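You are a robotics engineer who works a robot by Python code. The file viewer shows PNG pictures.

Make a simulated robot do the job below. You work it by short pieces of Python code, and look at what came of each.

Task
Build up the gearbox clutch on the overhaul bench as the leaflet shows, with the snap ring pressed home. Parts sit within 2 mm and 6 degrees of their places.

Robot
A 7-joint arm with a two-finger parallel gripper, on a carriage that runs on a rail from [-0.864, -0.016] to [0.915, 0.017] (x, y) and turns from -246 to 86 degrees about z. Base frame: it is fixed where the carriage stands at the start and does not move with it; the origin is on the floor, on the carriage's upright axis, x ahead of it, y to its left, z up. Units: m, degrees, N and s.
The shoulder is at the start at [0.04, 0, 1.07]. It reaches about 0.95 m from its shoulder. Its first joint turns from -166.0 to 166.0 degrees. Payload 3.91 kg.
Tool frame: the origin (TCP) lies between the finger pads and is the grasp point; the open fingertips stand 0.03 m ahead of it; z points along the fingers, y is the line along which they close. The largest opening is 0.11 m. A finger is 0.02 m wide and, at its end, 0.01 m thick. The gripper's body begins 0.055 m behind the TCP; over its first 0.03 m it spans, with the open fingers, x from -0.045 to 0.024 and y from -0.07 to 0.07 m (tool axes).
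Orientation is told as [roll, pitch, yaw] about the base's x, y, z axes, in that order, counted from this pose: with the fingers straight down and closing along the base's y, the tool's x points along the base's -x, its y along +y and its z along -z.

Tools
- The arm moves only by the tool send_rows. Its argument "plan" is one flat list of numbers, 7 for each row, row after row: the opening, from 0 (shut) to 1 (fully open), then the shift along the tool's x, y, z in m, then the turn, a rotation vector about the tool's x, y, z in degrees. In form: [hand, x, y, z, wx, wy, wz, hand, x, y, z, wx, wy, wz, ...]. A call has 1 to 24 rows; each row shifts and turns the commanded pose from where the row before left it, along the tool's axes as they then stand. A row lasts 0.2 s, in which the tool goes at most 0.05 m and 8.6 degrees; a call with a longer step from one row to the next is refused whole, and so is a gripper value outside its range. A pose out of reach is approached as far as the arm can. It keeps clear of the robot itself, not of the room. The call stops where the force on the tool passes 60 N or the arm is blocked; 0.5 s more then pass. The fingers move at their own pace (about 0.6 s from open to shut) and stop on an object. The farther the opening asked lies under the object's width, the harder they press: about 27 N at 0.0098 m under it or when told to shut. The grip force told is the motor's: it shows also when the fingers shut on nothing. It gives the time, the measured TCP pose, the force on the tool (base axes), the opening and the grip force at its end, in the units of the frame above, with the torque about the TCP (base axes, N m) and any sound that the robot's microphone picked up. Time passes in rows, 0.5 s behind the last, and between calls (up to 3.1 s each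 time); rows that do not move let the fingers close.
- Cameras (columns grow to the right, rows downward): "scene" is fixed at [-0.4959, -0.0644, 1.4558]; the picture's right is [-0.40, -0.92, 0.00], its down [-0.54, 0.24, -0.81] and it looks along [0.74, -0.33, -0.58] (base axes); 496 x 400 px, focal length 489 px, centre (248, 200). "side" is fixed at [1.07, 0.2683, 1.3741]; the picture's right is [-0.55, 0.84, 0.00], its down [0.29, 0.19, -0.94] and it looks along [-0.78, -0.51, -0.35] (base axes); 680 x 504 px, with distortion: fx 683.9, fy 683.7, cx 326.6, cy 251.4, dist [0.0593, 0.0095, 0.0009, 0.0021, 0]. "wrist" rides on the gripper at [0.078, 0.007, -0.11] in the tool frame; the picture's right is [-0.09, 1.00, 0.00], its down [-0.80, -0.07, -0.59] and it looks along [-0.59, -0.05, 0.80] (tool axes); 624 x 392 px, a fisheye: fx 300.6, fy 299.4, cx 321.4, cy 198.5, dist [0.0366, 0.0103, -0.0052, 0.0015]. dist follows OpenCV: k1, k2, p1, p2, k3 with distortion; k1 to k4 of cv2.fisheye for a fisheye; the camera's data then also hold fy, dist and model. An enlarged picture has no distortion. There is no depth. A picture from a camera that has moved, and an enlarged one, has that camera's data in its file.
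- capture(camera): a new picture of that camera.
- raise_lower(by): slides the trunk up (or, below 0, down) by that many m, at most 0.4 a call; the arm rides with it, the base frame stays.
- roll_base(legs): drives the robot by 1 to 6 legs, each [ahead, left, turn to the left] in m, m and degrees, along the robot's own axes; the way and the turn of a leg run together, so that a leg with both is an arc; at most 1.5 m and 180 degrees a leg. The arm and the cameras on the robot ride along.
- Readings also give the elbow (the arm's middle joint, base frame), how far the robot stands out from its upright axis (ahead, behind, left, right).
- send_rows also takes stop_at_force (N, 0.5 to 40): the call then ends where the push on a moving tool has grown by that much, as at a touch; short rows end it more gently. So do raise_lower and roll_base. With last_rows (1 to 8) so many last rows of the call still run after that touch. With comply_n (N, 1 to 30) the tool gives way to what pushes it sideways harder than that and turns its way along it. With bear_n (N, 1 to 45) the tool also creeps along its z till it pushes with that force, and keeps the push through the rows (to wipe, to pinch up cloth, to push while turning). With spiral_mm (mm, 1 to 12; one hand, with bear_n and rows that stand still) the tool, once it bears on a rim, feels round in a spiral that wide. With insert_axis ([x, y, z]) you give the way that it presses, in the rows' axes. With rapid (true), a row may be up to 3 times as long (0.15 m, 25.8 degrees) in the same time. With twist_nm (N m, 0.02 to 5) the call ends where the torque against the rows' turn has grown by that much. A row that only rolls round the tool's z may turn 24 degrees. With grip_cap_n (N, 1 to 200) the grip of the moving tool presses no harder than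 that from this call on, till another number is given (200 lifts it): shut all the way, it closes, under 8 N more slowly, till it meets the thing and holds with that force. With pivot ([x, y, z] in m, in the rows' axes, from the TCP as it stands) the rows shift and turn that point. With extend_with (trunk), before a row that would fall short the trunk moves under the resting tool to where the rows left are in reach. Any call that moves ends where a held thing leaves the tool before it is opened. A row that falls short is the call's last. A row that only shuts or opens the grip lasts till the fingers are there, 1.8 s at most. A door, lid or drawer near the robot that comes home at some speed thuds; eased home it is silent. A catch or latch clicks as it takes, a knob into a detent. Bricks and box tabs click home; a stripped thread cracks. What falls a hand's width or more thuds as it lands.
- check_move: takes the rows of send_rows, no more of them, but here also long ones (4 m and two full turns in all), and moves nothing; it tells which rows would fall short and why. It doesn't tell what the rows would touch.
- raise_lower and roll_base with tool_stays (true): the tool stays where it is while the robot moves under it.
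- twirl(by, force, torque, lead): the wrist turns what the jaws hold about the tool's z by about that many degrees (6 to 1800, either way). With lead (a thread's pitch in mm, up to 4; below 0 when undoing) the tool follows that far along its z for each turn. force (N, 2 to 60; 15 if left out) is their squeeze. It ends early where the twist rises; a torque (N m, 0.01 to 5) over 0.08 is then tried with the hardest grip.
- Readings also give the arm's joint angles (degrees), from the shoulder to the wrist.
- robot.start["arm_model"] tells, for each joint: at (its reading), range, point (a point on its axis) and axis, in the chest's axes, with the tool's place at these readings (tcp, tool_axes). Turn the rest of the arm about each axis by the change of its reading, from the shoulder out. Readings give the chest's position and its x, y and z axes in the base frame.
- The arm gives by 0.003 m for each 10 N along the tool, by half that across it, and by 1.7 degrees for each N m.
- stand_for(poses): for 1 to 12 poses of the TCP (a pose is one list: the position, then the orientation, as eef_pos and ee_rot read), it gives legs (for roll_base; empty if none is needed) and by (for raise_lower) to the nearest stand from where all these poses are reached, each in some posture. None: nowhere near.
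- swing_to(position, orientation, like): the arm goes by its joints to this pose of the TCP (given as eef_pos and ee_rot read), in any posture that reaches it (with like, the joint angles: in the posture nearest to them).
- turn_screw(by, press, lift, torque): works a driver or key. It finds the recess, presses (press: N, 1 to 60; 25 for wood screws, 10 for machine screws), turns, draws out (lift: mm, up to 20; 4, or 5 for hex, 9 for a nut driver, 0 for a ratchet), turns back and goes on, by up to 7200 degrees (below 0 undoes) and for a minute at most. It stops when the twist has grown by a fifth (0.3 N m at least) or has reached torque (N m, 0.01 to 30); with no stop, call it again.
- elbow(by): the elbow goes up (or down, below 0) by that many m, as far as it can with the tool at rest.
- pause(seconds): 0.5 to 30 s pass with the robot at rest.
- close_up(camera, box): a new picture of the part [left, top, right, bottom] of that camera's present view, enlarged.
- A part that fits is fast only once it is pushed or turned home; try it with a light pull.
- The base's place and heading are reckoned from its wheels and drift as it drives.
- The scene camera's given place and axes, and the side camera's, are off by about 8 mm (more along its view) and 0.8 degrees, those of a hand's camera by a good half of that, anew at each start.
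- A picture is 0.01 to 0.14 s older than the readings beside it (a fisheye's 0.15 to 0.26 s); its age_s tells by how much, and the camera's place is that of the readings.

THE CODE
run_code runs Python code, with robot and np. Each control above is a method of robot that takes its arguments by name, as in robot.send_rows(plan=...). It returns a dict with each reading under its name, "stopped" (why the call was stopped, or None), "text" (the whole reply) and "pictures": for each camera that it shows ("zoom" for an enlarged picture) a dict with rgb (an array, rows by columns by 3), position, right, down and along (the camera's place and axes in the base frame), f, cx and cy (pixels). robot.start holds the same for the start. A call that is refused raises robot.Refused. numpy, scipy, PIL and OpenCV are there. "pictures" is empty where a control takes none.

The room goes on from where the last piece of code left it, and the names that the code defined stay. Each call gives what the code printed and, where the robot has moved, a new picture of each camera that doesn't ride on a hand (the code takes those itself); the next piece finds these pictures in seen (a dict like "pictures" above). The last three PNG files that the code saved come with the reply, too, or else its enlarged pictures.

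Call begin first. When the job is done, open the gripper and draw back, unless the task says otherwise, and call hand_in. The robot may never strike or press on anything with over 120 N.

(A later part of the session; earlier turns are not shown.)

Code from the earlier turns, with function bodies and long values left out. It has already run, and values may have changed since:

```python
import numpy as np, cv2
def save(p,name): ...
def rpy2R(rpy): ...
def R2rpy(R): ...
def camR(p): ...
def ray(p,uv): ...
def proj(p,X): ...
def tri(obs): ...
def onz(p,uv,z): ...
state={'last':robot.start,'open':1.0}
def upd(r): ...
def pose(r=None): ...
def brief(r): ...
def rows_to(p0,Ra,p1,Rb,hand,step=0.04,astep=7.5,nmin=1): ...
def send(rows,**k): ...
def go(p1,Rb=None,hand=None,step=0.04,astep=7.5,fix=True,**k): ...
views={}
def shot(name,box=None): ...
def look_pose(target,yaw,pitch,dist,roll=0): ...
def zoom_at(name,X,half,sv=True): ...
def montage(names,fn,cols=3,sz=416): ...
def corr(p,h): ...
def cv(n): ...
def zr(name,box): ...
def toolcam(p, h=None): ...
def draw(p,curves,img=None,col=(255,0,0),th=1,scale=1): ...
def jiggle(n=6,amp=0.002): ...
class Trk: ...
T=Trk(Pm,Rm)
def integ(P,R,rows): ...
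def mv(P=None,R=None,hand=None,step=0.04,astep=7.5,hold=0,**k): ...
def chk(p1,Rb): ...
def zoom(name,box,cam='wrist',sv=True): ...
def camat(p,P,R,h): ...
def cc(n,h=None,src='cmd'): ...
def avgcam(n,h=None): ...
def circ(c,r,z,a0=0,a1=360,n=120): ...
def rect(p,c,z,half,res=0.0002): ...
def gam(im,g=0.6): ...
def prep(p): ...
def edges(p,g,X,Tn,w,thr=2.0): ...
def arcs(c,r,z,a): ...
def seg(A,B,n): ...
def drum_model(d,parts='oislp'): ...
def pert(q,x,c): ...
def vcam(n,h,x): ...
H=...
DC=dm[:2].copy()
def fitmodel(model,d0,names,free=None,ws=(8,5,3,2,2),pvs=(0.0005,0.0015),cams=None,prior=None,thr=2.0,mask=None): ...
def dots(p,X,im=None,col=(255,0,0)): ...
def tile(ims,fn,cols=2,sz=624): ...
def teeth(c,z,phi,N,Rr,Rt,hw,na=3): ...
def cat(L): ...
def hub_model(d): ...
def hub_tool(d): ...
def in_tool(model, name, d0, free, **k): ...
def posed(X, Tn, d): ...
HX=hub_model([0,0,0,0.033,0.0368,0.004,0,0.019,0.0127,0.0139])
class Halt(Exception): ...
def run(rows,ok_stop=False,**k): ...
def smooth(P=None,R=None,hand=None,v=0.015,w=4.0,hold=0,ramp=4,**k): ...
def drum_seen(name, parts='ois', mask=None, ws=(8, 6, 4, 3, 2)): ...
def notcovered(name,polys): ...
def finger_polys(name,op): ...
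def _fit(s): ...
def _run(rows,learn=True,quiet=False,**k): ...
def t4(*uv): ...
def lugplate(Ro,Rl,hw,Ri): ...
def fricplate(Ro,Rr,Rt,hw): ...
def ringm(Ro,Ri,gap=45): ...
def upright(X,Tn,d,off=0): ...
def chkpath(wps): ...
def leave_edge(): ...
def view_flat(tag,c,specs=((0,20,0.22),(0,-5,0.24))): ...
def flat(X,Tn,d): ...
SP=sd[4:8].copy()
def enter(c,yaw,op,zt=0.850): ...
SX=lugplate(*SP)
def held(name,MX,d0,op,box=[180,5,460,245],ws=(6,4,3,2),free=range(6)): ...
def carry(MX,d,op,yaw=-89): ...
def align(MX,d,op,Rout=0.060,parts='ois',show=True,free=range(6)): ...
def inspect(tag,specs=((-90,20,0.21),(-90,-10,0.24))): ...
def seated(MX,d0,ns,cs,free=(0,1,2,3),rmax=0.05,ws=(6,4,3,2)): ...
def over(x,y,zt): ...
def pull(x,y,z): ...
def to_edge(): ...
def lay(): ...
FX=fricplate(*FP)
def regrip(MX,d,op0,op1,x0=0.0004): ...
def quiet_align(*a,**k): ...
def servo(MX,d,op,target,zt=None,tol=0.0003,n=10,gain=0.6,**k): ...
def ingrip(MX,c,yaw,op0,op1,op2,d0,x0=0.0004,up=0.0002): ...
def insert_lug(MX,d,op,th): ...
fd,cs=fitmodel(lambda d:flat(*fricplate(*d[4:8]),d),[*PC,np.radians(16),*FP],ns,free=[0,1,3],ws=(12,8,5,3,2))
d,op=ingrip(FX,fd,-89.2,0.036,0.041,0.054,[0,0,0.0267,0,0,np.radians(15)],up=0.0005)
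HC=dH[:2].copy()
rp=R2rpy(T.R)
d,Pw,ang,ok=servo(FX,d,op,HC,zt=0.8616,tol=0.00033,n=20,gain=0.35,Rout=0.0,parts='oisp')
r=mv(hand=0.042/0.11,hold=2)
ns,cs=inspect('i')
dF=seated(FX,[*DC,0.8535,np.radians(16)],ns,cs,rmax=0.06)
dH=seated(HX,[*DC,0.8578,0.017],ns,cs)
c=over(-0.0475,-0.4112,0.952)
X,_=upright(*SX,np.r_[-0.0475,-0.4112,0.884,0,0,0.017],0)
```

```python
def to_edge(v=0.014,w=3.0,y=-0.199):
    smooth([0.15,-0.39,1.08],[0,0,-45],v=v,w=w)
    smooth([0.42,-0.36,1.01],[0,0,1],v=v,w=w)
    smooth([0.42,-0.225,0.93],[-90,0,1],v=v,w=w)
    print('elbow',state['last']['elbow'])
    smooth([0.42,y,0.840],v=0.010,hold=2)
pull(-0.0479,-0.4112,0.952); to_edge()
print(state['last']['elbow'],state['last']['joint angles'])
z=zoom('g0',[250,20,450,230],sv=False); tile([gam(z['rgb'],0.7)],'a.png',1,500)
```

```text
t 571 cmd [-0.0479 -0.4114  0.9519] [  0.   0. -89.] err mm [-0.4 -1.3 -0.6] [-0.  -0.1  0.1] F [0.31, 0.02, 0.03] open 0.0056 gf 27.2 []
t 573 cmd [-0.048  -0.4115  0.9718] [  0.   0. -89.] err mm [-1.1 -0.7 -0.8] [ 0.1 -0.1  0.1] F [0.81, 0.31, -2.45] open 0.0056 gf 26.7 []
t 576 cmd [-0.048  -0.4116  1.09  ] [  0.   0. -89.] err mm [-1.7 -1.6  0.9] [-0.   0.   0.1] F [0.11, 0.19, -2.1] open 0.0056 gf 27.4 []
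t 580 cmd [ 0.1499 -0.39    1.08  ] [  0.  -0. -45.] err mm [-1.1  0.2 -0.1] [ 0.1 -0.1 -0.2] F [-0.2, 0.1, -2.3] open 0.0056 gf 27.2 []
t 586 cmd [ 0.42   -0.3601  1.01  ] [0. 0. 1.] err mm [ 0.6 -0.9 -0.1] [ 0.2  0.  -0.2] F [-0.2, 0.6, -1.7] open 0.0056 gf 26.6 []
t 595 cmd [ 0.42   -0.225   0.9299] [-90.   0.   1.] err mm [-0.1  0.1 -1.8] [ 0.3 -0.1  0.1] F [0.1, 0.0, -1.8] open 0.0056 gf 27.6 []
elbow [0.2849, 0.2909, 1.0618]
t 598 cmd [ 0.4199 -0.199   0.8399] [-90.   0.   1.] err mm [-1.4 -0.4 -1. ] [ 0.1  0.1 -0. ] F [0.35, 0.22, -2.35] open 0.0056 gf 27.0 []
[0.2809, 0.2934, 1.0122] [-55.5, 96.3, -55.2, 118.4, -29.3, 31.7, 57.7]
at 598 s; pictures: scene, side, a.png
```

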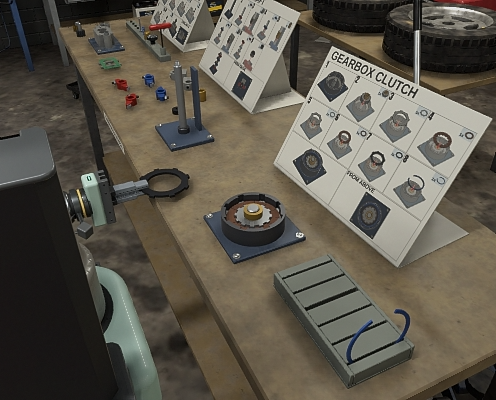

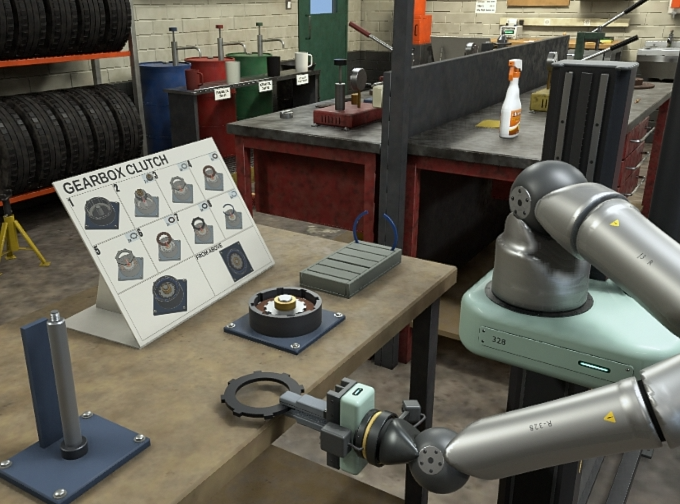

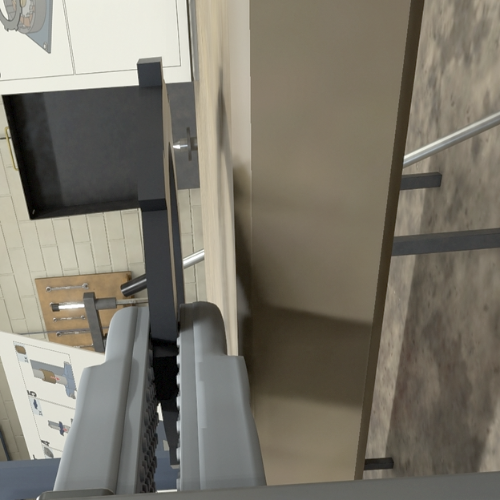

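```python
def leave_edge():
    mv(hand=0.22,hold=2); mv(T.P+[0,0.035,0],step=0.008); mv([0.42,-0.175,0.93],step=0.03)
    r=upd(robot.elbow(by=0.2)); print(r['elbow'],r['joint angles'],r['stopped'],r['eef_pos']); T.add(r)
    mv([0.42,-0.26,0.97],[0,0,1],step=0.03,astep=7)
lay(); leave_edge()
PC=np.array([0.420,-0.267,0.826]); ns=view_flat('s',PC)
bd,cs=fitmodel(lambda d:flat(*lugplate(*d[4:8]),d),[*PC,np.radians(1),*SP],ns,free=[0,1,3,4,5,6,7],ws=(10,8,5,3,2)); print(bd,np.degrees(bd[3]))
tile([dots(c,flat(*lugplate(*bd[4:8]),bd)[0]) for c in cs],'a.png',2,600)
```

```text
STOP stopped in row 18: the force on the tool changed by as much as was asked; the commanded pose now lies on the row's line, as far along as the tool got ["stopped in row 18: the force on the tool changed by as much as was asked; the commanded pose now lies on the row's line, as far along as the tool got"]
t 602 cmd [ 0.4198 -0.199   0.8233] [-90.   0.   1.] err mm [-1.6  0.5  5.3] [-0.1 -0.1  0.2] F [0.8, 0.0, -0.2] open 0.0056 gf 27.0 []
[0.4183, -0.1985, 0.8233]
t 603 cmd [ 0.4196 -0.1989  0.8233] [-90.  -0.   1.] err mm [-1.5  0.5 -0.1] [-0.1 -0.1  0.2] F [0.18, 0.02, 0.28] open 0.0236 gf 0.1 []
t 604 cmd [ 0.4196 -0.164   0.8236] [-90.   -0.    1.1] err mm [ 0.1 -0.7  1. ] [-0.1  0.   0.2] F [0.5, -0.7, 0.8] open 0.0236 gf 0.1 []
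t 606 cmd [ 0.42   -0.175   0.9298] [-90.   -0.    1.1] err mm [ 0.7 -0.3 -1. ] [ 0.  -0.1  0.1] F [0.1, 0.1, -0.1] open 0.0236 gf 0.2 []
[0.3529, 0.0649, 1.284] [-12.8, 51.3, -8.9, 125.8, -83.5, 83.6, 86.0] None [0.4211, -0.1755, 0.9295]
t 611 cmd [ 0.4199 -0.2601  0.97  ] [0. 0. 1.] err mm [-0.8 -1.4  0.3] [ 0.1  0.1 -0. ] F [0.2, 0.4, 0.1] open 0.0236 gf 0.0 []
t 612 cmd [ 0.4575 -0.2675  0.9156] [ 0. 20. -0.] err mm [-1.  -1.5 -1.3] [ 0.   0.1 -0.1] F [0.1, -0.04, -0.28] open 0.1098 gf 0.0 []
t 614 cmd [ 0.4078 -0.2668  0.9416] [-0. -5. -0.] err mm [-0.1 -0.4  0.9] [ 0.   0.2 -0. ] F [-0.37, 0.06, -0.02] open 0.1098 gf 0.0 []
rms 0.36 ok [116, 71] of 132
[ 0.419  -0.2664  0.826   0.0176  0.0545  0.0593  0.006   0.038 ] 1.0067788604733903
at 614 s; pictures: scene, side, a.png
```

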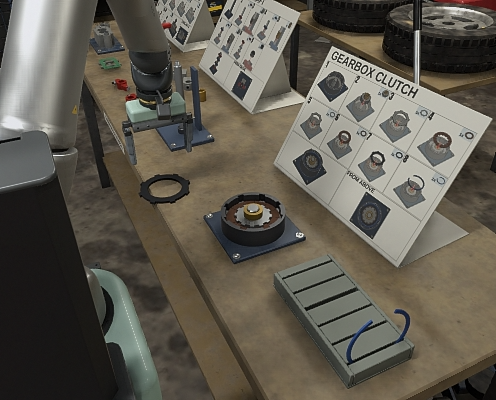

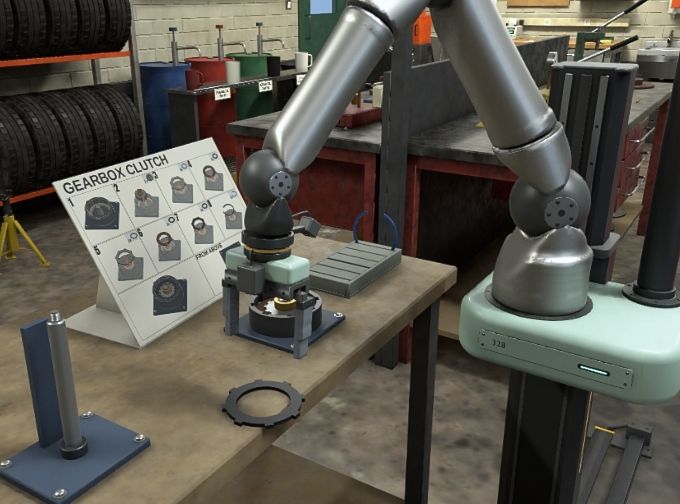

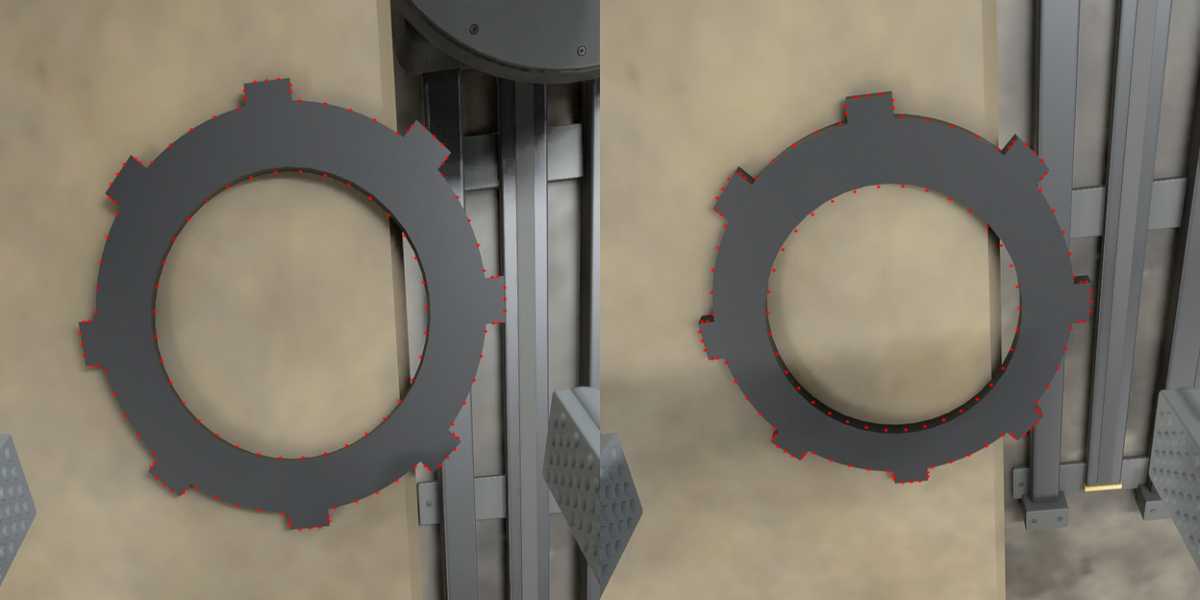

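```python
def silhouette(MX,th,camm,inner):
    X,Tn=MX; X=X.copy(); n=np.c_[Tn[:,1],-Tn[:,0],np.zeros(len(X))]
    # orient wall normals away from the material
    def inside(q):
        r=np.hypot(q[:,0],q[:,1]); a=(np.arctan2(q[:,1],q[:,0])+np.pi/8)%(np.pi/4)-np.pi/8
        return (r>SP[3])&((r<SP[0])|((np.abs(r*np.sin(a))<SP[2])&(r*np.cos(a)<SP[1])))
    n[inside(X+n*0.0005)]*=-1
    f=((camm-X)*n).sum(1)>0; X[f,2]=-th; return X,Tn
BX=silhouette(SX,0.006,np.array([-0.076,0.009,0.136]),SP[3])
d,op=ingrip(BX,[0.4192,-0.2664],-89.0,0.044,0.052,0.068,[0,0,0.0245,0,0,0],up=0.0005)
```

```text
t 616 cmd [ 0.4192 -0.2664  0.9   ] [ -0.   0. -89.] err mm [-0.2 -0.1  0.2] [0.3 0.1 0. ] F [-0.2, -0.5, 0.1] open 0.0436 gf 0.1 []
t 618 cmd [ 0.4191 -0.2664  0.8559] [ -0.   0. -89.] err mm [-1.4 -0.7 -0.5] [0.3 0.1 0.1] F [-0.12, 0.03, -0.58] open 0.0436 gf 0.1 []
STOP stopped in row 12: the force on the tool changed by as much as was asked; the commanded pose now lies on the row's line, as far along as the tool got ["stopped in row 12: the force on the tool changed by as much as was asked; the commanded pose now lies on the row's line, as far along as the tool got"]
t 621 cmd [ 0.4191 -0.2665  0.8497] [ -0.    0.1 -89. ] err mm [-0.5 -0.8  2.7] [0.3 0.1 0.1] F [0.7, 0.2, 0.4] open 0.0436 gf 0.1 []
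rms 0.15 ok [74] of 132
held: mm [ 1.52  0.05 24.26] deg [-0.14 -0.45  0.1 ]
rms 0.13 ok [73] of 132
held: mm [ 1.02 -0.22 24.21] deg [-0.16 -0.39  0.11]
rms 0.13 ok [69] of 132
held: mm [ 0.59 -0.37 24.25] deg [-0.16 -0.44  0.1 ]
t 628 cmd [ 0.419  -0.2655  0.85  ] [ -0.    0.1 -89. ] err mm [ 0.7 -1.5  0. ] [0.2 0.1 0.1] F [-0.23, -0.09, -0.14] open 0.0596 gf 0.0 []
rms 0.13 ok [71] of 132
held: mm [ 0.61 -0.02 24.16] deg [-0.14 -0.4   0.11]
[-0.03, 0.06, -2.26] 0.0596
rms 0.13 ok [73] of 132
held: mm [ 0.61 -0.03 24.19] deg [-0.17 -0.37  0.11]
at 631 s; pictures: scene, side, a.png
```

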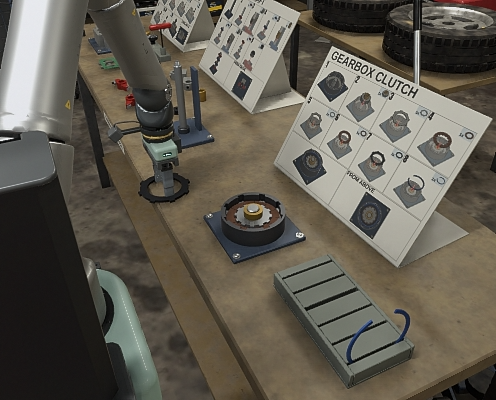

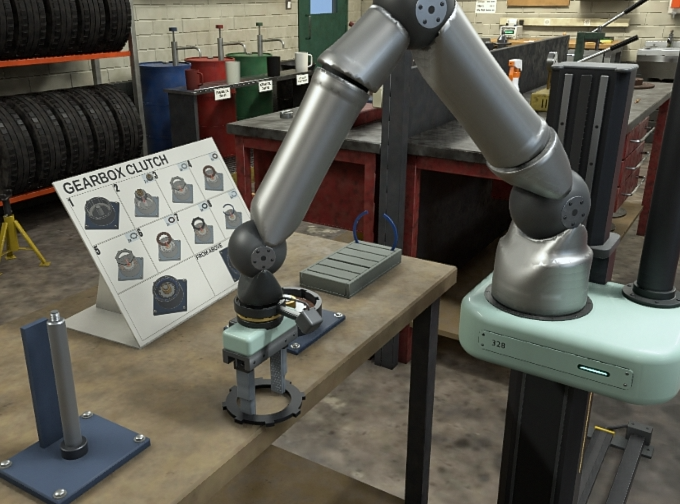

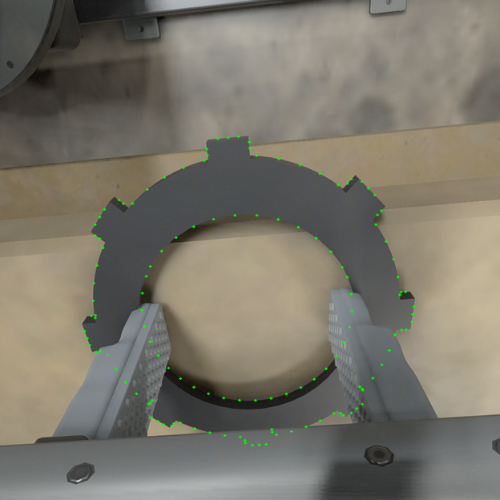

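```python
dB=d.copy()
d=carry(BX,d,op,yaw=-88.9)
d,Pw,ang,c=align(BX,d,op,parts='oisp')
```

```text
t 637 cmd [ 0.365  -0.3867  0.858 ] [ -0.    0.1 -89. ] err mm [ 0.  -1.2  0.2] [0.2 0.1 0.1] F [0.8, -0.5, -2.7] open 0.0596 gf 0.0 []
rms 0.15 ok [75] of 132
held: mm [ 0.61 -0.04 24.19] deg [-0.17 -0.42  0.12]
t 640 cmd [ 0.35   -0.3868  0.9129] [ -0.    0.1 -88.9] err mm [-0.2 -2.1 -0.4] [0.2 0.1 0.1] F [0.7, 0.7, -1.3] open 0.0596 gf 0.0 []
rms 0.19 ok [70] of 132
held: mm [ 0.62 -0.05 24.17] deg [-0.14 -0.46  0.1 ]
t 646 cmd [ 0.2027 -0.3866  0.9131] [ -0.   -0.  -88.9] err mm [-1.4 -1.   0.7] [-0.1  0.3 -0.1] F [-0.06, -0.12, -1.76] open 0.0596 gf 0.0 []
rms 0.15 ok [70] of 132
held: mm [ 0.64 -0.01 24.24] deg [-0.09 -0.33  0.14]
rms 0.15 ok [64] of 132
held: mm [ 0.63 -0.01 24.24] deg [-0.1  -0.38  0.15]
rms 0.09 ok [56] of 224
tool [ 0.2016 -0.3884  0.9133] [ -0.2   -0.09 -88.85] plate off mm [-1.24 -1.21] top z 0.8891 ang -89.00 tilt [0.09 0.47]
at 646 s; pictures: scene, side, a.png
```

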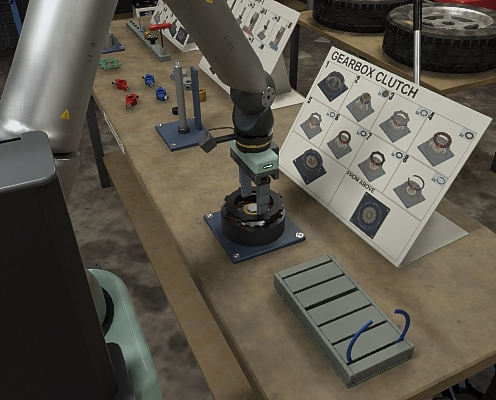

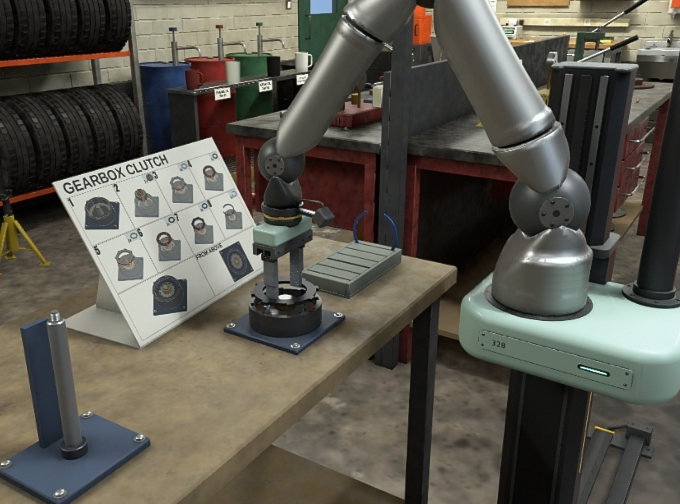

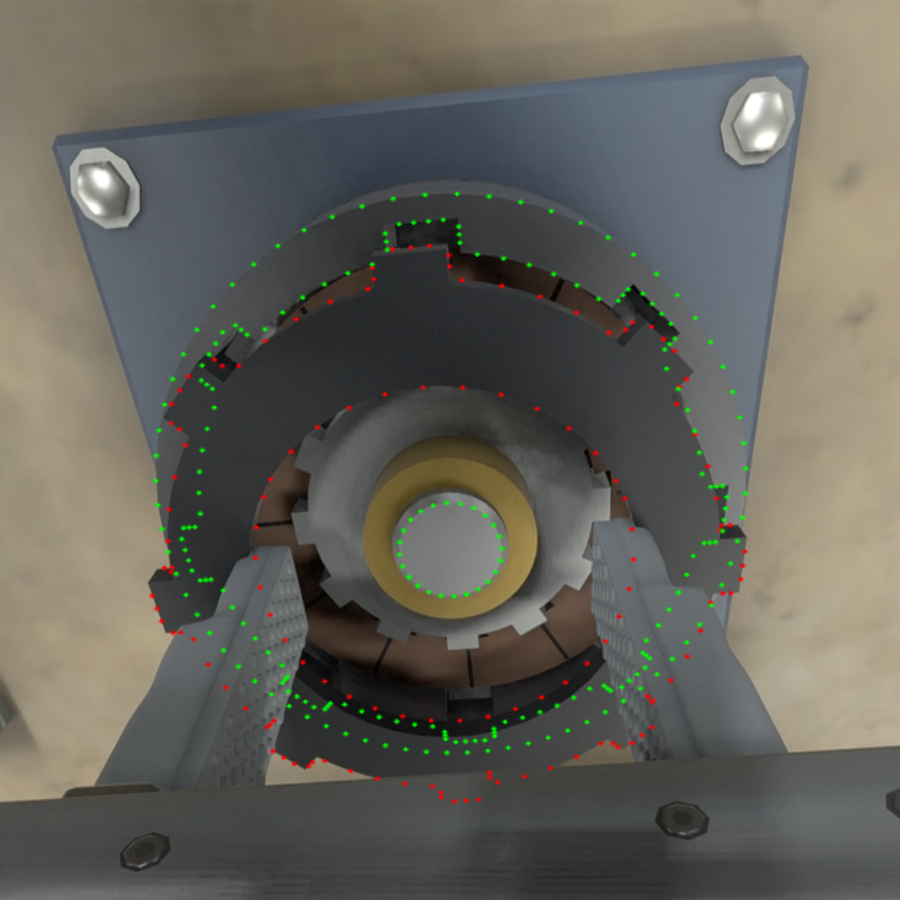

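```python
d,Pw=insert_lug(BX,dB,op,0.006)
```

```text
rms 0.14 ok [65] of 132
held: mm [ 0.64 -0.01 24.24] deg [-0.07 -0.37  0.16]
rms 0.07 ok [48] of 224
tool [ 0.2018 -0.3883  0.9133] [ -0.2   -0.08 -88.85] plate off mm [-1.12 -1.11] top z 0.8890 ang -89.01 tilt [0.12 0.46]
t 651 cmd [ 0.2038 -0.3855  0.8999] [ -0.   -0.  -88.9] err mm [-0.4 -0.3  1.1] [-0.1  0.3 -0.1] F [-0.01, -0.27, -2.37] open 0.0596 gf 0.2 []
 err [-0.32 -0.8 ] z 0.8757 ang -88.94 F [-0.01, -0.27, -2.37]
 err [-0.3  -0.75] z 0.8759 ang -88.95 F [0.08, 0.57, -2.8]
 err [-0.27 -0.79] z 0.8759 ang -88.94 F [-0.2, 0.06, -2.28]
 err [0.12 0.2 ] z 0.8762 ang -89.05 F [0.11, -0.05, -2.16]
STOP stopped in row 20: the force on the tool changed by as much as was asked; the commanded pose now lies on the row's line, as far along as the tool got ["stopped in row 20: the force on the tool changed by as much as was asked; the commanded pose now lies on the row's line, as far along as the tool got"]
t 659 cmd [ 0.2033 -0.3868  0.889 ] [ -0.   -0.  -88.9] err mm [-0.5 -1.1  3. ] [-0.2 -0.   0. ] F [-0.7, -0.9, -0.1] open 0.0596 gf 0.0 []
[0.2028, -0.3878, 0.889]
rms 0.20 ok [51] of 132
held: mm [ 0.64  0.   24.26] deg [-0.12 -0.37  0.04]
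rms 0.15 ok [48] of 96
tool [ 0.2023 -0.3875  0.8878] [  0.01  -0.06 -88.87] plate off mm [-0.43 -0.29] top z 0.8635 ang -88.91 tilt [-0.14  0.43]
at 659 s; pictures: scene, side, a.png
```

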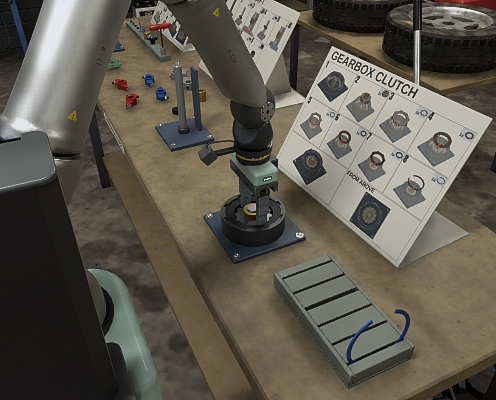

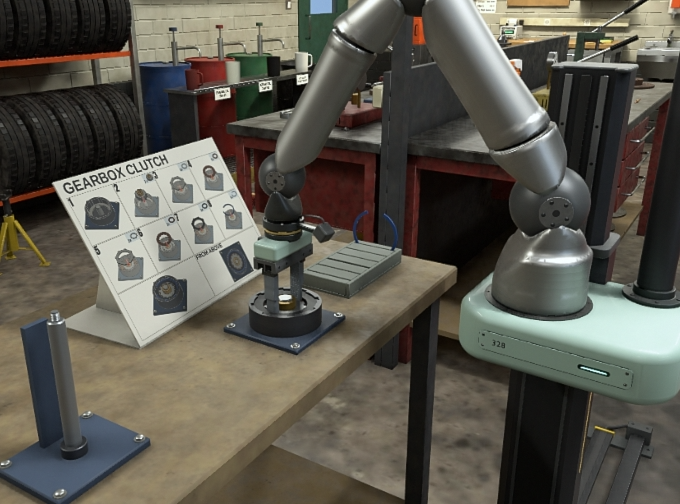

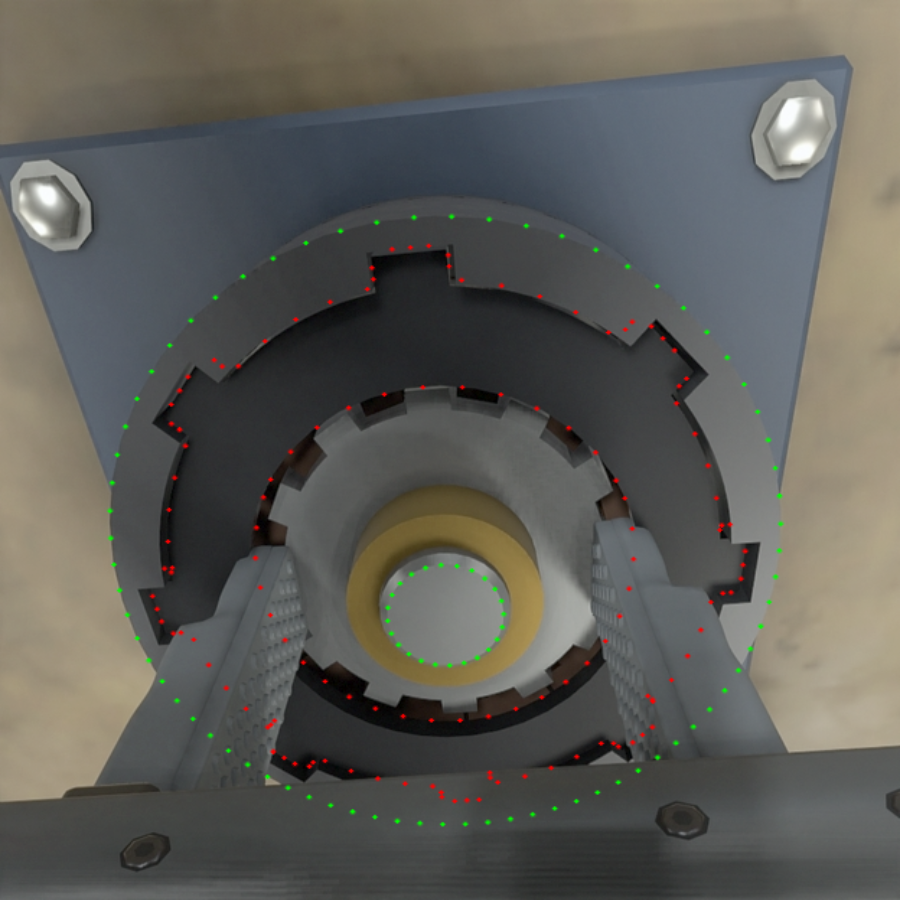

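```python
mv(T.P+[0,0,0.0005],quiet=True); mv(hand=0.048/0.11,hold=2); mv(T.P+[0,0,0.05],step=0.01)
ns,cs=inspect('i')
dS=seated(SX,[*DC,0.8592,0.017],ns,cs,free=(0,1,2),ws=(4,3,2))
dH=seated(HX,[*DC,0.8578,0.017],ns,cs)
tile([dots(c,flat(*SX,dS)[0]) for c in cs],'b.png',2,600)
mv([T.P[0],T.P[1],1.03],quiet=True)
RG=np.array([-0.161,-0.413,0.89]); rv=[]
mv([-0.05,-0.40,1.03],[0,0,-90],quiet=True)
for i,(yaw,pitch,dist,roll) in enumerate([(-90,10,0.25,-40),(-90,15,0.22,0),(-90,10,0.25,30)]):
    P,R=look_pose(RG,yaw,pitch,dist,roll); c=chk(P,R)
    if 'every row is in reach' not in c: print(i,c); continue
    r=mv(P,R,hold=2)
    zoom_at('rg%d'%i,RG,85,sv=False); rv.append('rg%d'%i)
RX=ringm(0.055,0.0495)
tile([dots(avgcam(n),upright(*RX,np.r_[-0.161,-0.4128,0.879,0,0,0.017],0)[0],col=(255,255,0)) for n in rv],'a.png',3,520)
```

```text
t 662 cmd [ 0.2032 -0.387   0.8892] [ -0.   -0.1 -88.9] err mm [-0.7 -1.4 -0.1] [-0.2 -0.   0. ] F [0.2, -0.11, -0.12] open 0.0479 gf 0.2 []
t 664 cmd [ 0.2032 -0.387   0.9389] [ -0.   -0.1 -88.9] err mm [-0.3 -0.5 -1.3] [-0. -0.  0.] F [-1.0, 0.2, -0.7] open 0.0479 gf 0.2 []
rms 0.15 ok [191] of 224
rms 0.18 ok [201] of 224
rms 0.19 ok [26, 30] of 36
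off mm [-0.27 -0.31] top z 0.8586 ang 0.97
rms 0.24 ok [149, 147] of 192
off mm [-0.14 -0.13] top z 0.8577 ang 1.11
t 671 cmd [-0.08   -0.4242  0.9851] [-40.  10. -90.] err mm [-1.3  1.2 -1.2] [ 0. -0. -0.] F [-0.38, 0.1, 0.11] open 0.1098 gf 0.0 []
t 673 cmd [-0.1614 -0.4426  0.9829] [ -0.  15. -90.] err mm [0.5 0.2 0.7] [ 0.1  0.1 -0.1] F [-0.12, -0.18, 0.22] open 0.1098 gf 0.1 []
t 674 cmd [-0.2234 -0.4263  0.9981] [ 30.  10. -90.] err mm [-0.6  1.7 -1.1] [-0.3  0.1 -0.2] F [0.74, 0.31, 0.2] open 0.1098 gf 0.0 []
at 674 s; pictures: scene, side, b.png, a.png
```

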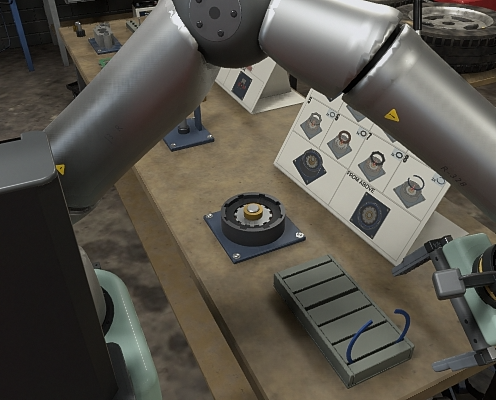

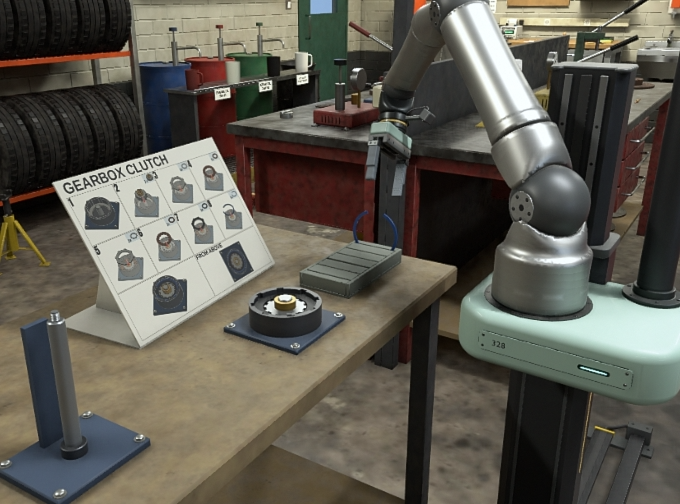

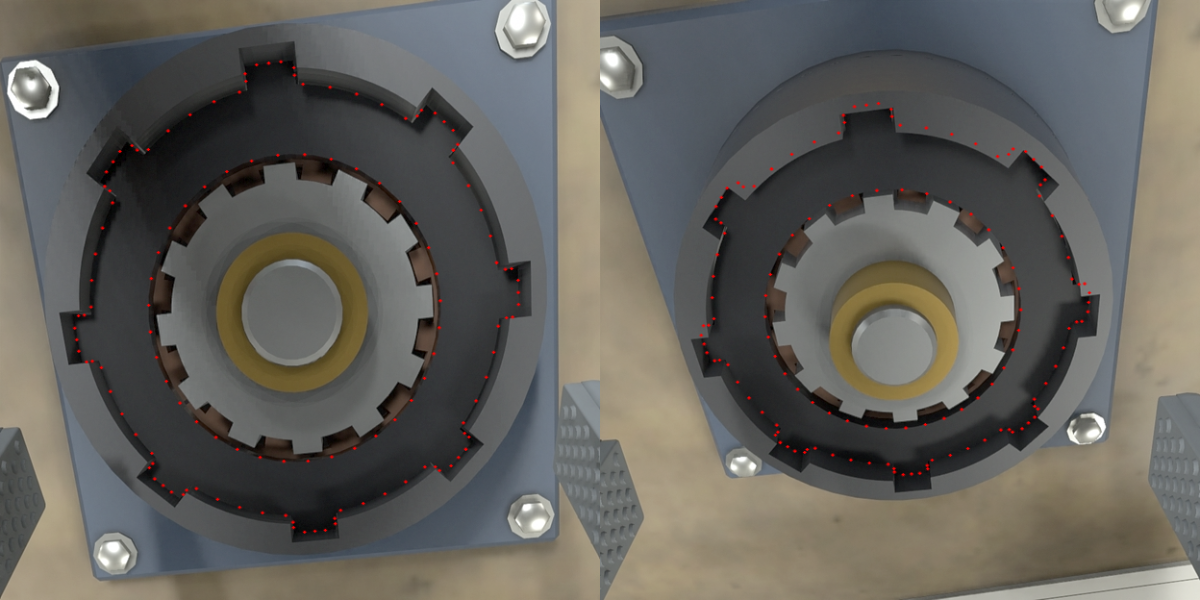

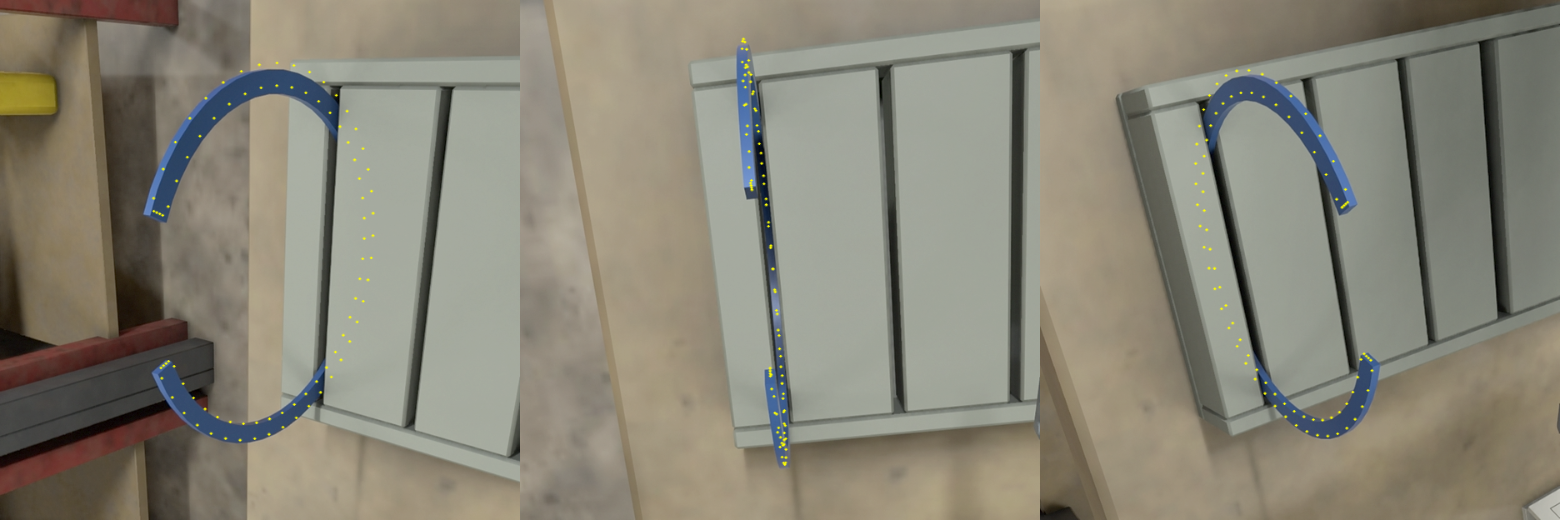

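```python
RC=np.array([-0.1613,-0.4133,0.879]); be=np.radians(45)
Rg=rpy2R([0,-45,-89]); print(Rg)
back=-Rg[:,2]
print(chk(RC+back*0.11,Rg))
mv([-0.161,-0.40,1.03],[0,0,-89],hand=0.2)
mv(RC+back*0.125,Rg,hold=1); mv(RC+back*0.10,step=0.01,hold=2)
print(state['last']['elbow'],state['last']['joint angles'])
zoom('g0',[220,20,420,220],sv=False); c=avgcam('g0')
X,_=upright(*RX,np.r_[RC,0,0,0.017],0)
tile([dots(c,X[X[:,2]>0.862],col=(255,255,0))],'a.png',1,700)
```

```text
[[-0.0123  0.9998  0.0123]
 [ 0.707   0.0175 -0.707 ]
 [-0.7071  0.     -0.7071]]
every row is in reach
t 676 cmd [-0.161  -0.3999  1.0299] [  0.  -0. -89.] err mm [-0.2  0.2 -0.7] [-0.2 -0.2 -0.3] F [-0.6, 0.6, -1.0] open 0.0219 gf 0.1 []
STOP None []
t 677 cmd [-0.1633 -0.328   0.9697] [  0.3 -42.5 -89.2] err mm [-0.5 -3.1  2.3] [ 2.5 -0.2  0. ] F [0.1, -0.4, -0.9] open 0.0219 gf 0.1 []
t 678 cmd [-0.1628 -0.3439  0.9502] [  0.2 -42.5 -89.2] err mm [-0.6 -2.6  0.9] [ 0.1  0.1 -0.1] F [-0.13, -0.77, 0.39] open 0.0219 gf 0.1 []
[-0.0529, -0.0979, 1.4273] [133.3, 14.9, -1.9, 145.4, 111.4, 32.0, -151.9]
at 678 s; pictures: scene, side, a.png
```

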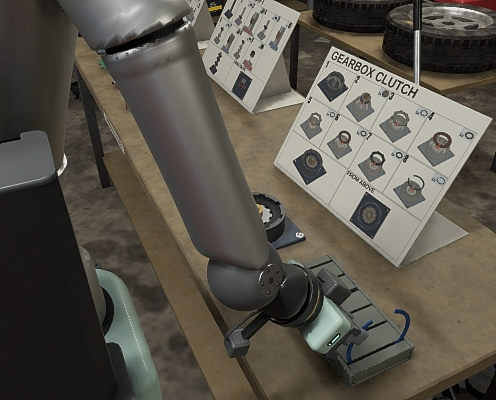

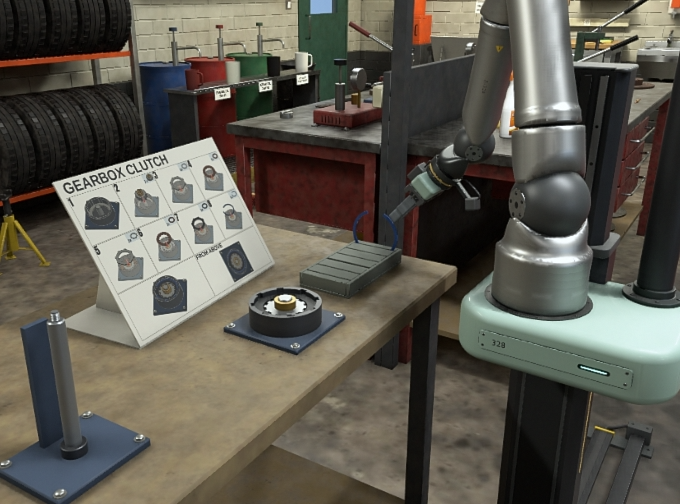

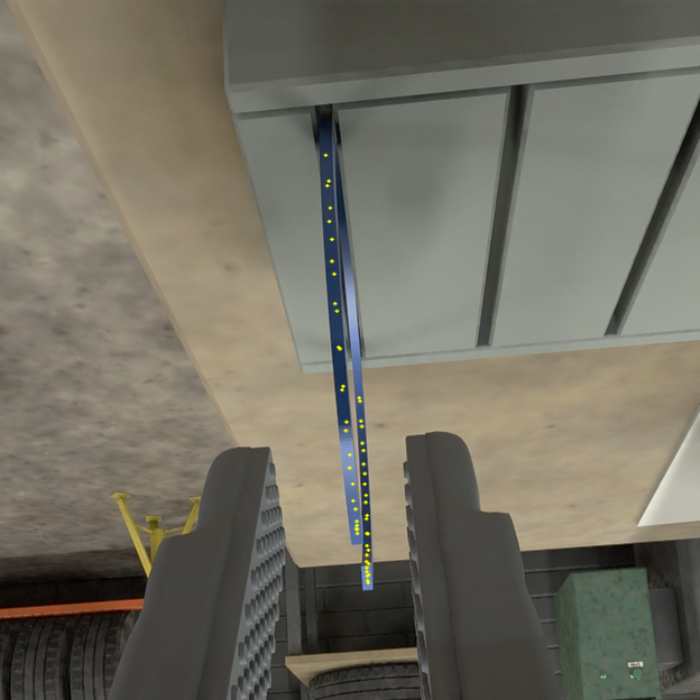

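```python
Rg=rpy2R([0,-37,-89]); back=-Rg[:,2]
chkpath([(RC+back*0.10,Rg),(RC+back*0.07,Rg),(RC+back*0.07+[0,0,0.07],Rg),([-0.161,-0.41,1.05],[0,0,-89])])
mv(RC+back*0.10,Rg,step=0.01,astep=3,hold=2)
for i in range(3): mv(RC+back*(0.098-0.002*i),Rg,hold=2)
print(state['last']['elbow'],state['last']['joint angles'])
zoom('g0',[220,20,420,220],sv=False); c=avgcam('g0')
t=toolcam(views['g0'],H)
im=dots(c,X[X[:,2]>0.862],col=(255,255,0)); im=dots(t,[[x,0,z] for x in (-0.01,0.01) for z in (0.03,0.04,0.05,0.06)],im)
tile([im],'a.png',1,700)
```

```text
5 every row is in reach
t 679 cmd [-0.163  -0.3537  0.9589] [ -0.  -37.1 -89. ] err mm [-1.9 -1.6  0. ] [-0.4  0.1 -0.1] F [-0.15, 0.25, 0.12] open 0.0219 gf 0.1 []
t 680 cmd [-0.1623 -0.3544  0.9577] [  0. -37. -89.] err mm [ 0.1 -0.5  1.8] [ 0.1 -0.1 -0. ] F [-0.29, 0.21, -0.35] open 0.0219 gf 0.1 []
t 681 cmd [-0.1623 -0.3555  0.9557] [  0. -37. -89.] err mm [-0.2  0.3 -0.1] [ 0.2 -0.2 -0.1] F [0.24, -0.29, 0.1] open 0.0219 gf 0.0 []
t 681 cmd [-0.1623 -0.3566  0.9541] [  0. -37. -89.] err mm [-0.   0.5  0.4] [ 0.1 -0.1 -0. ] F [-0.08, -0.38, 0.05] open 0.0219 gf 0.1 []
[-0.0421, -0.0978, 1.4303] [131.4, 13.8, 0.1, 141.8, 100.4, 24.3, -137.3]
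at 681 s; pictures: scene, side, a.png
```

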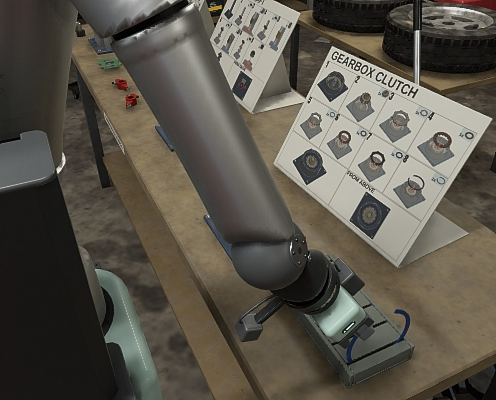

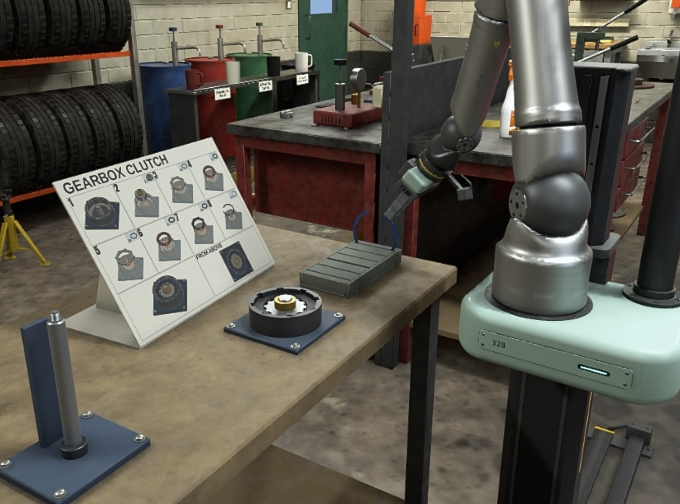

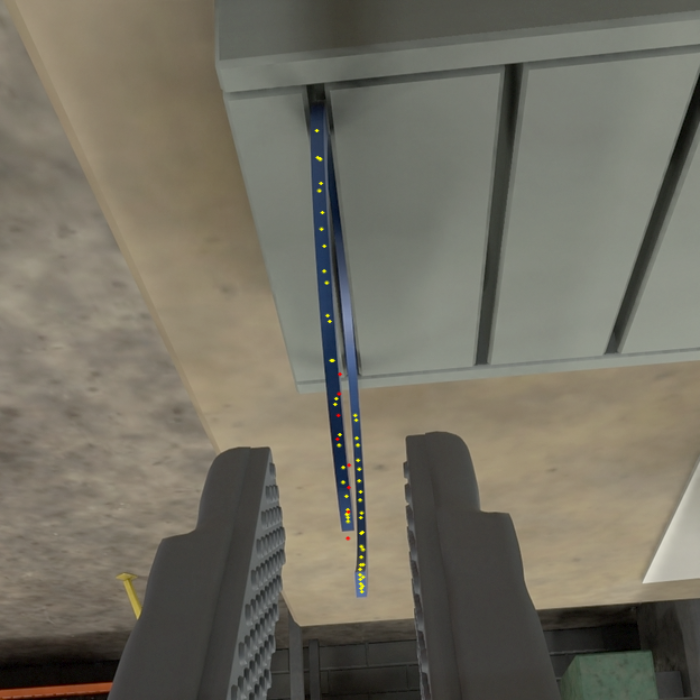

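```python
r=mv(RC+back*0.071,step=0.004,stop_at_force=4); assert not r['stopped']
r=mv(hand=0.0,hold=3); assert r['opening']>0.001
r=smooth(T.P+[0,0,0.02],v=0.003,hold=2); assert abs(r['mean force'][2])<3
r=smooth(T.P+[0,-0.0,0.045],v=0.008,hold=2); assert r['opening']>0.001
r=smooth([-0.15,-0.41,1.05],[0,0,-89],v=0.010,w=3,hold=2)
r=robot.close_up(camera='scene',box=[320,180,470,330]); save(r['pictures']['zoom'],'a.png')
```

```text
t 683 cmd [-0.1621 -0.3706  0.9357] [  0. -37. -89.] err mm [-0.2 -0.4 -0.2] [ 0.1 -0.1 -0. ] F [0.2, -0.6, 0.9] open 0.0219 gf 0.0 []
t 684 cmd [-0.1621 -0.3707  0.9356] [  0. -37. -89.] err mm [-0.1 -0.4 -0.2] [ 0.1 -0.1 -0. ] F [-0.07, 0.0, 0.08] open 0.0017 gf 26.8 []
t 687 cmd [-0.1621 -0.3705  0.9556] [  0. -37. -89.] err mm [-0.2  1.4 -0. ] [ 0.1 -0.  -0. ] F [-0.48, 0.48, -0.39] open 0.0017 gf 26.9 []
t 689 cmd [-0.1621 -0.3705  1.0007] [  0.  -37.  -89.1] err mm [-0.1  0.5  0.9] [ 0.1 -0.  -0. ] F [-0.32, 0.13, -0.03] open 0.0017 gf 27.0 []
t 693 cmd [-0.1498 -0.41    1.0499] [ -0.  -0. -89.] err mm [ 2.2  0.  -0.7] [-0.2  0.1 -0.2] F [-0.18, -0.39, -0.18] open 0.0017 gf 27.6 []
at 693 s; pictures: scene, side, a.png
```

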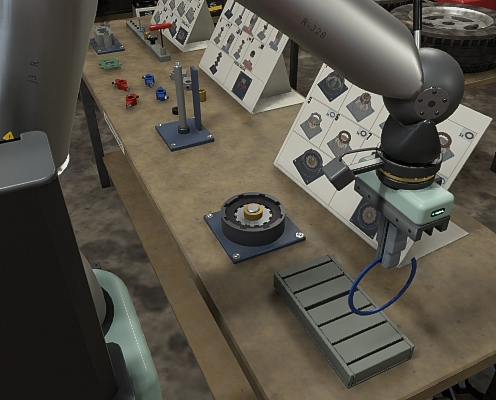

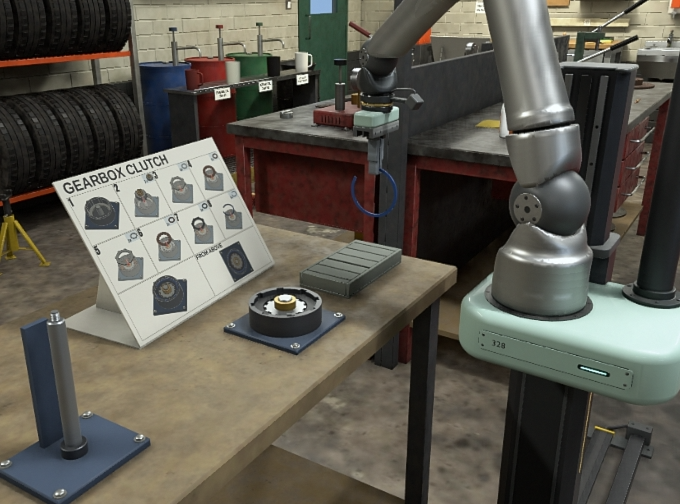

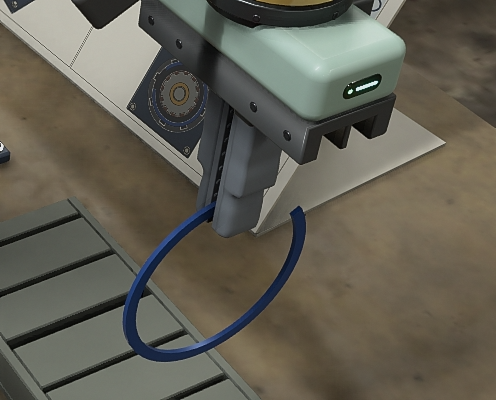

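```python
to_edge(v=0.016,w=3.5)
print(state['last']['elbow'],state['last']['joint angles'])
z=zoom('g0',[250,20,450,230],sv=False); tile([gam(z['rgb'],0.7)],'b.png',1,400)
r=mv([T.P[0],T.P[1],0.8195],step=0.001,stop_at_force=2.5); print(r['eef_pos']); assert r['eef_pos'][2]<0.825
leave_edge()
PC=np.array([0.421,-0.269,0.8225]); ns=view_flat('s',PC)
rd,cs=fitmodel(lambda d:flat(*ringm(*d[4:7]),d),[*PC,np.radians(54),0.0545,0.049,45],ns,free=[0,1,3,4,5,6],ws=(10,8,5,3,2),prior=[1,1,1,1,1,1,20]); print(rd,np.degrees(rd[3]))
tile([dots(c,flat(*ringm(*rd[4:7]),rd)[0]) for c in cs],'a.png',2,700)
```

```text
t 699 cmd [ 0.1501 -0.3899  1.0797] [ -0.   0. -45.] err mm [ 0.9 -0.1 -2.1] [-0.1 -0.1  0.2] F [0.7, -0.2, -1.5] open 0.0017 gf 26.9 []
t 703 cmd [ 0.42   -0.3598  1.0096] [-0.  0.  1.] err mm [-0.2  0.6 -1.4] [-0.1 -0.   0.1] F [0.3, 0.0, -0.3] open 0.0017 gf 26.9 []
t 710 cmd [ 0.42   -0.225   0.9297] [-90.   0.   1.] err mm [-0.2  0.2 -1.7] [-0.4 -0.   0. ] F [-0.2, -0.9, -1.0] open 0.0017 gf 27.2 []
elbow [0.3576, -0.0018, 1.2839]
t 714 cmd [ 0.42   -0.1989  0.8397] [-90.   0.   1.] err mm [ 1.5  1.4 -1.9] [-0.3  0.1 -0. ] F [0.12, 0.06, -0.38] open 0.0017 gf 26.8 []
[0.3997, 0.0142, 1.1962] [-2.1, 64.7, -1.1, 118.5, -89.4, 89.2, 93.2]
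STOP stopped in row 21: the force on the tool changed by as much as was asked; the commanded pose now lies on the row's line, as far along as the tool got ["stopped in row 21: the force on the tool changed by as much as was asked; the commanded pose now lies on the row's line, as far along as the tool got"]
t 718 cmd [ 0.4202 -0.1989  0.821 ] [-90.1   0.    1. ] err mm [ 1.3 -0.4  1.5] [-0.3 -0.  -0. ] F [1.1, -0.2, -0.7] open 0.0017 gf 27.3 []
[0.4213, -0.1993, 0.821]
t 719 cmd [ 0.4203 -0.199   0.821 ] [-90.1   0.    1. ] err mm [ 1.1 -0.4  0.1] [-0.2 -0.  -0. ] F [0.02, 0.04, 0.18] open 0.0236 gf 0.1 []
t 721 cmd [ 0.4204 -0.164   0.8205] [-90.1   0.    1. ] err mm [ 1.8 -1.  -1.7] [-0.2 -0.1 -0. ] F [0.8, -0.5, 0.6] open 0.0236 gf 0.0 []
t 722 cmd [ 0.42   -0.175   0.9299] [-90.1   0.    1. ] err mm [ 0.3 -0.3 -0.3] [ 0.   0.1 -0. ] F [0.4, -0.7, -0.3] open 0.0236 gf 0.1 []
[0.3543, 0.0208, 1.2885] [-4.4, 50.1, 0.0, 126.2, -86.6, 90.5, 86.3] None [0.4201, -0.1752, 0.9296]
t 725 cmd [ 0.42   -0.2599  0.97  ] [-0. -0.  1.] err mm [-0.   0.6  0.2] [ 0.  -0.1 -0.1] F [-0.3, -0.1, 0.1] open 0.0236 gf 0.0 []
t 726 cmd [ 0.4586 -0.2692  0.9125] [-0. 20.  0.] err mm [-0.3  2.8  0.7] [-0.1  0.2  0. ] F [-0.06, 0.07, -0.27] open 0.1099 gf 0.1 []
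t 728 cmd [ 0.4089 -0.2687  0.9382] [-0. -5.  0.] err mm [1.4 0.8 1.5] [-0.2  0.3  0.3] F [0.22, -0.13, 0.5] open 0.1099 gf 0.0 []
rms 0.23 ok [71, 70] of 88
[ 0.4232 -0.2693  0.8225  0.9488  0.0543  0.0482 44.2475] 54.36415915151677
at 728 s; pictures: scene, side, b.png, a.png
```

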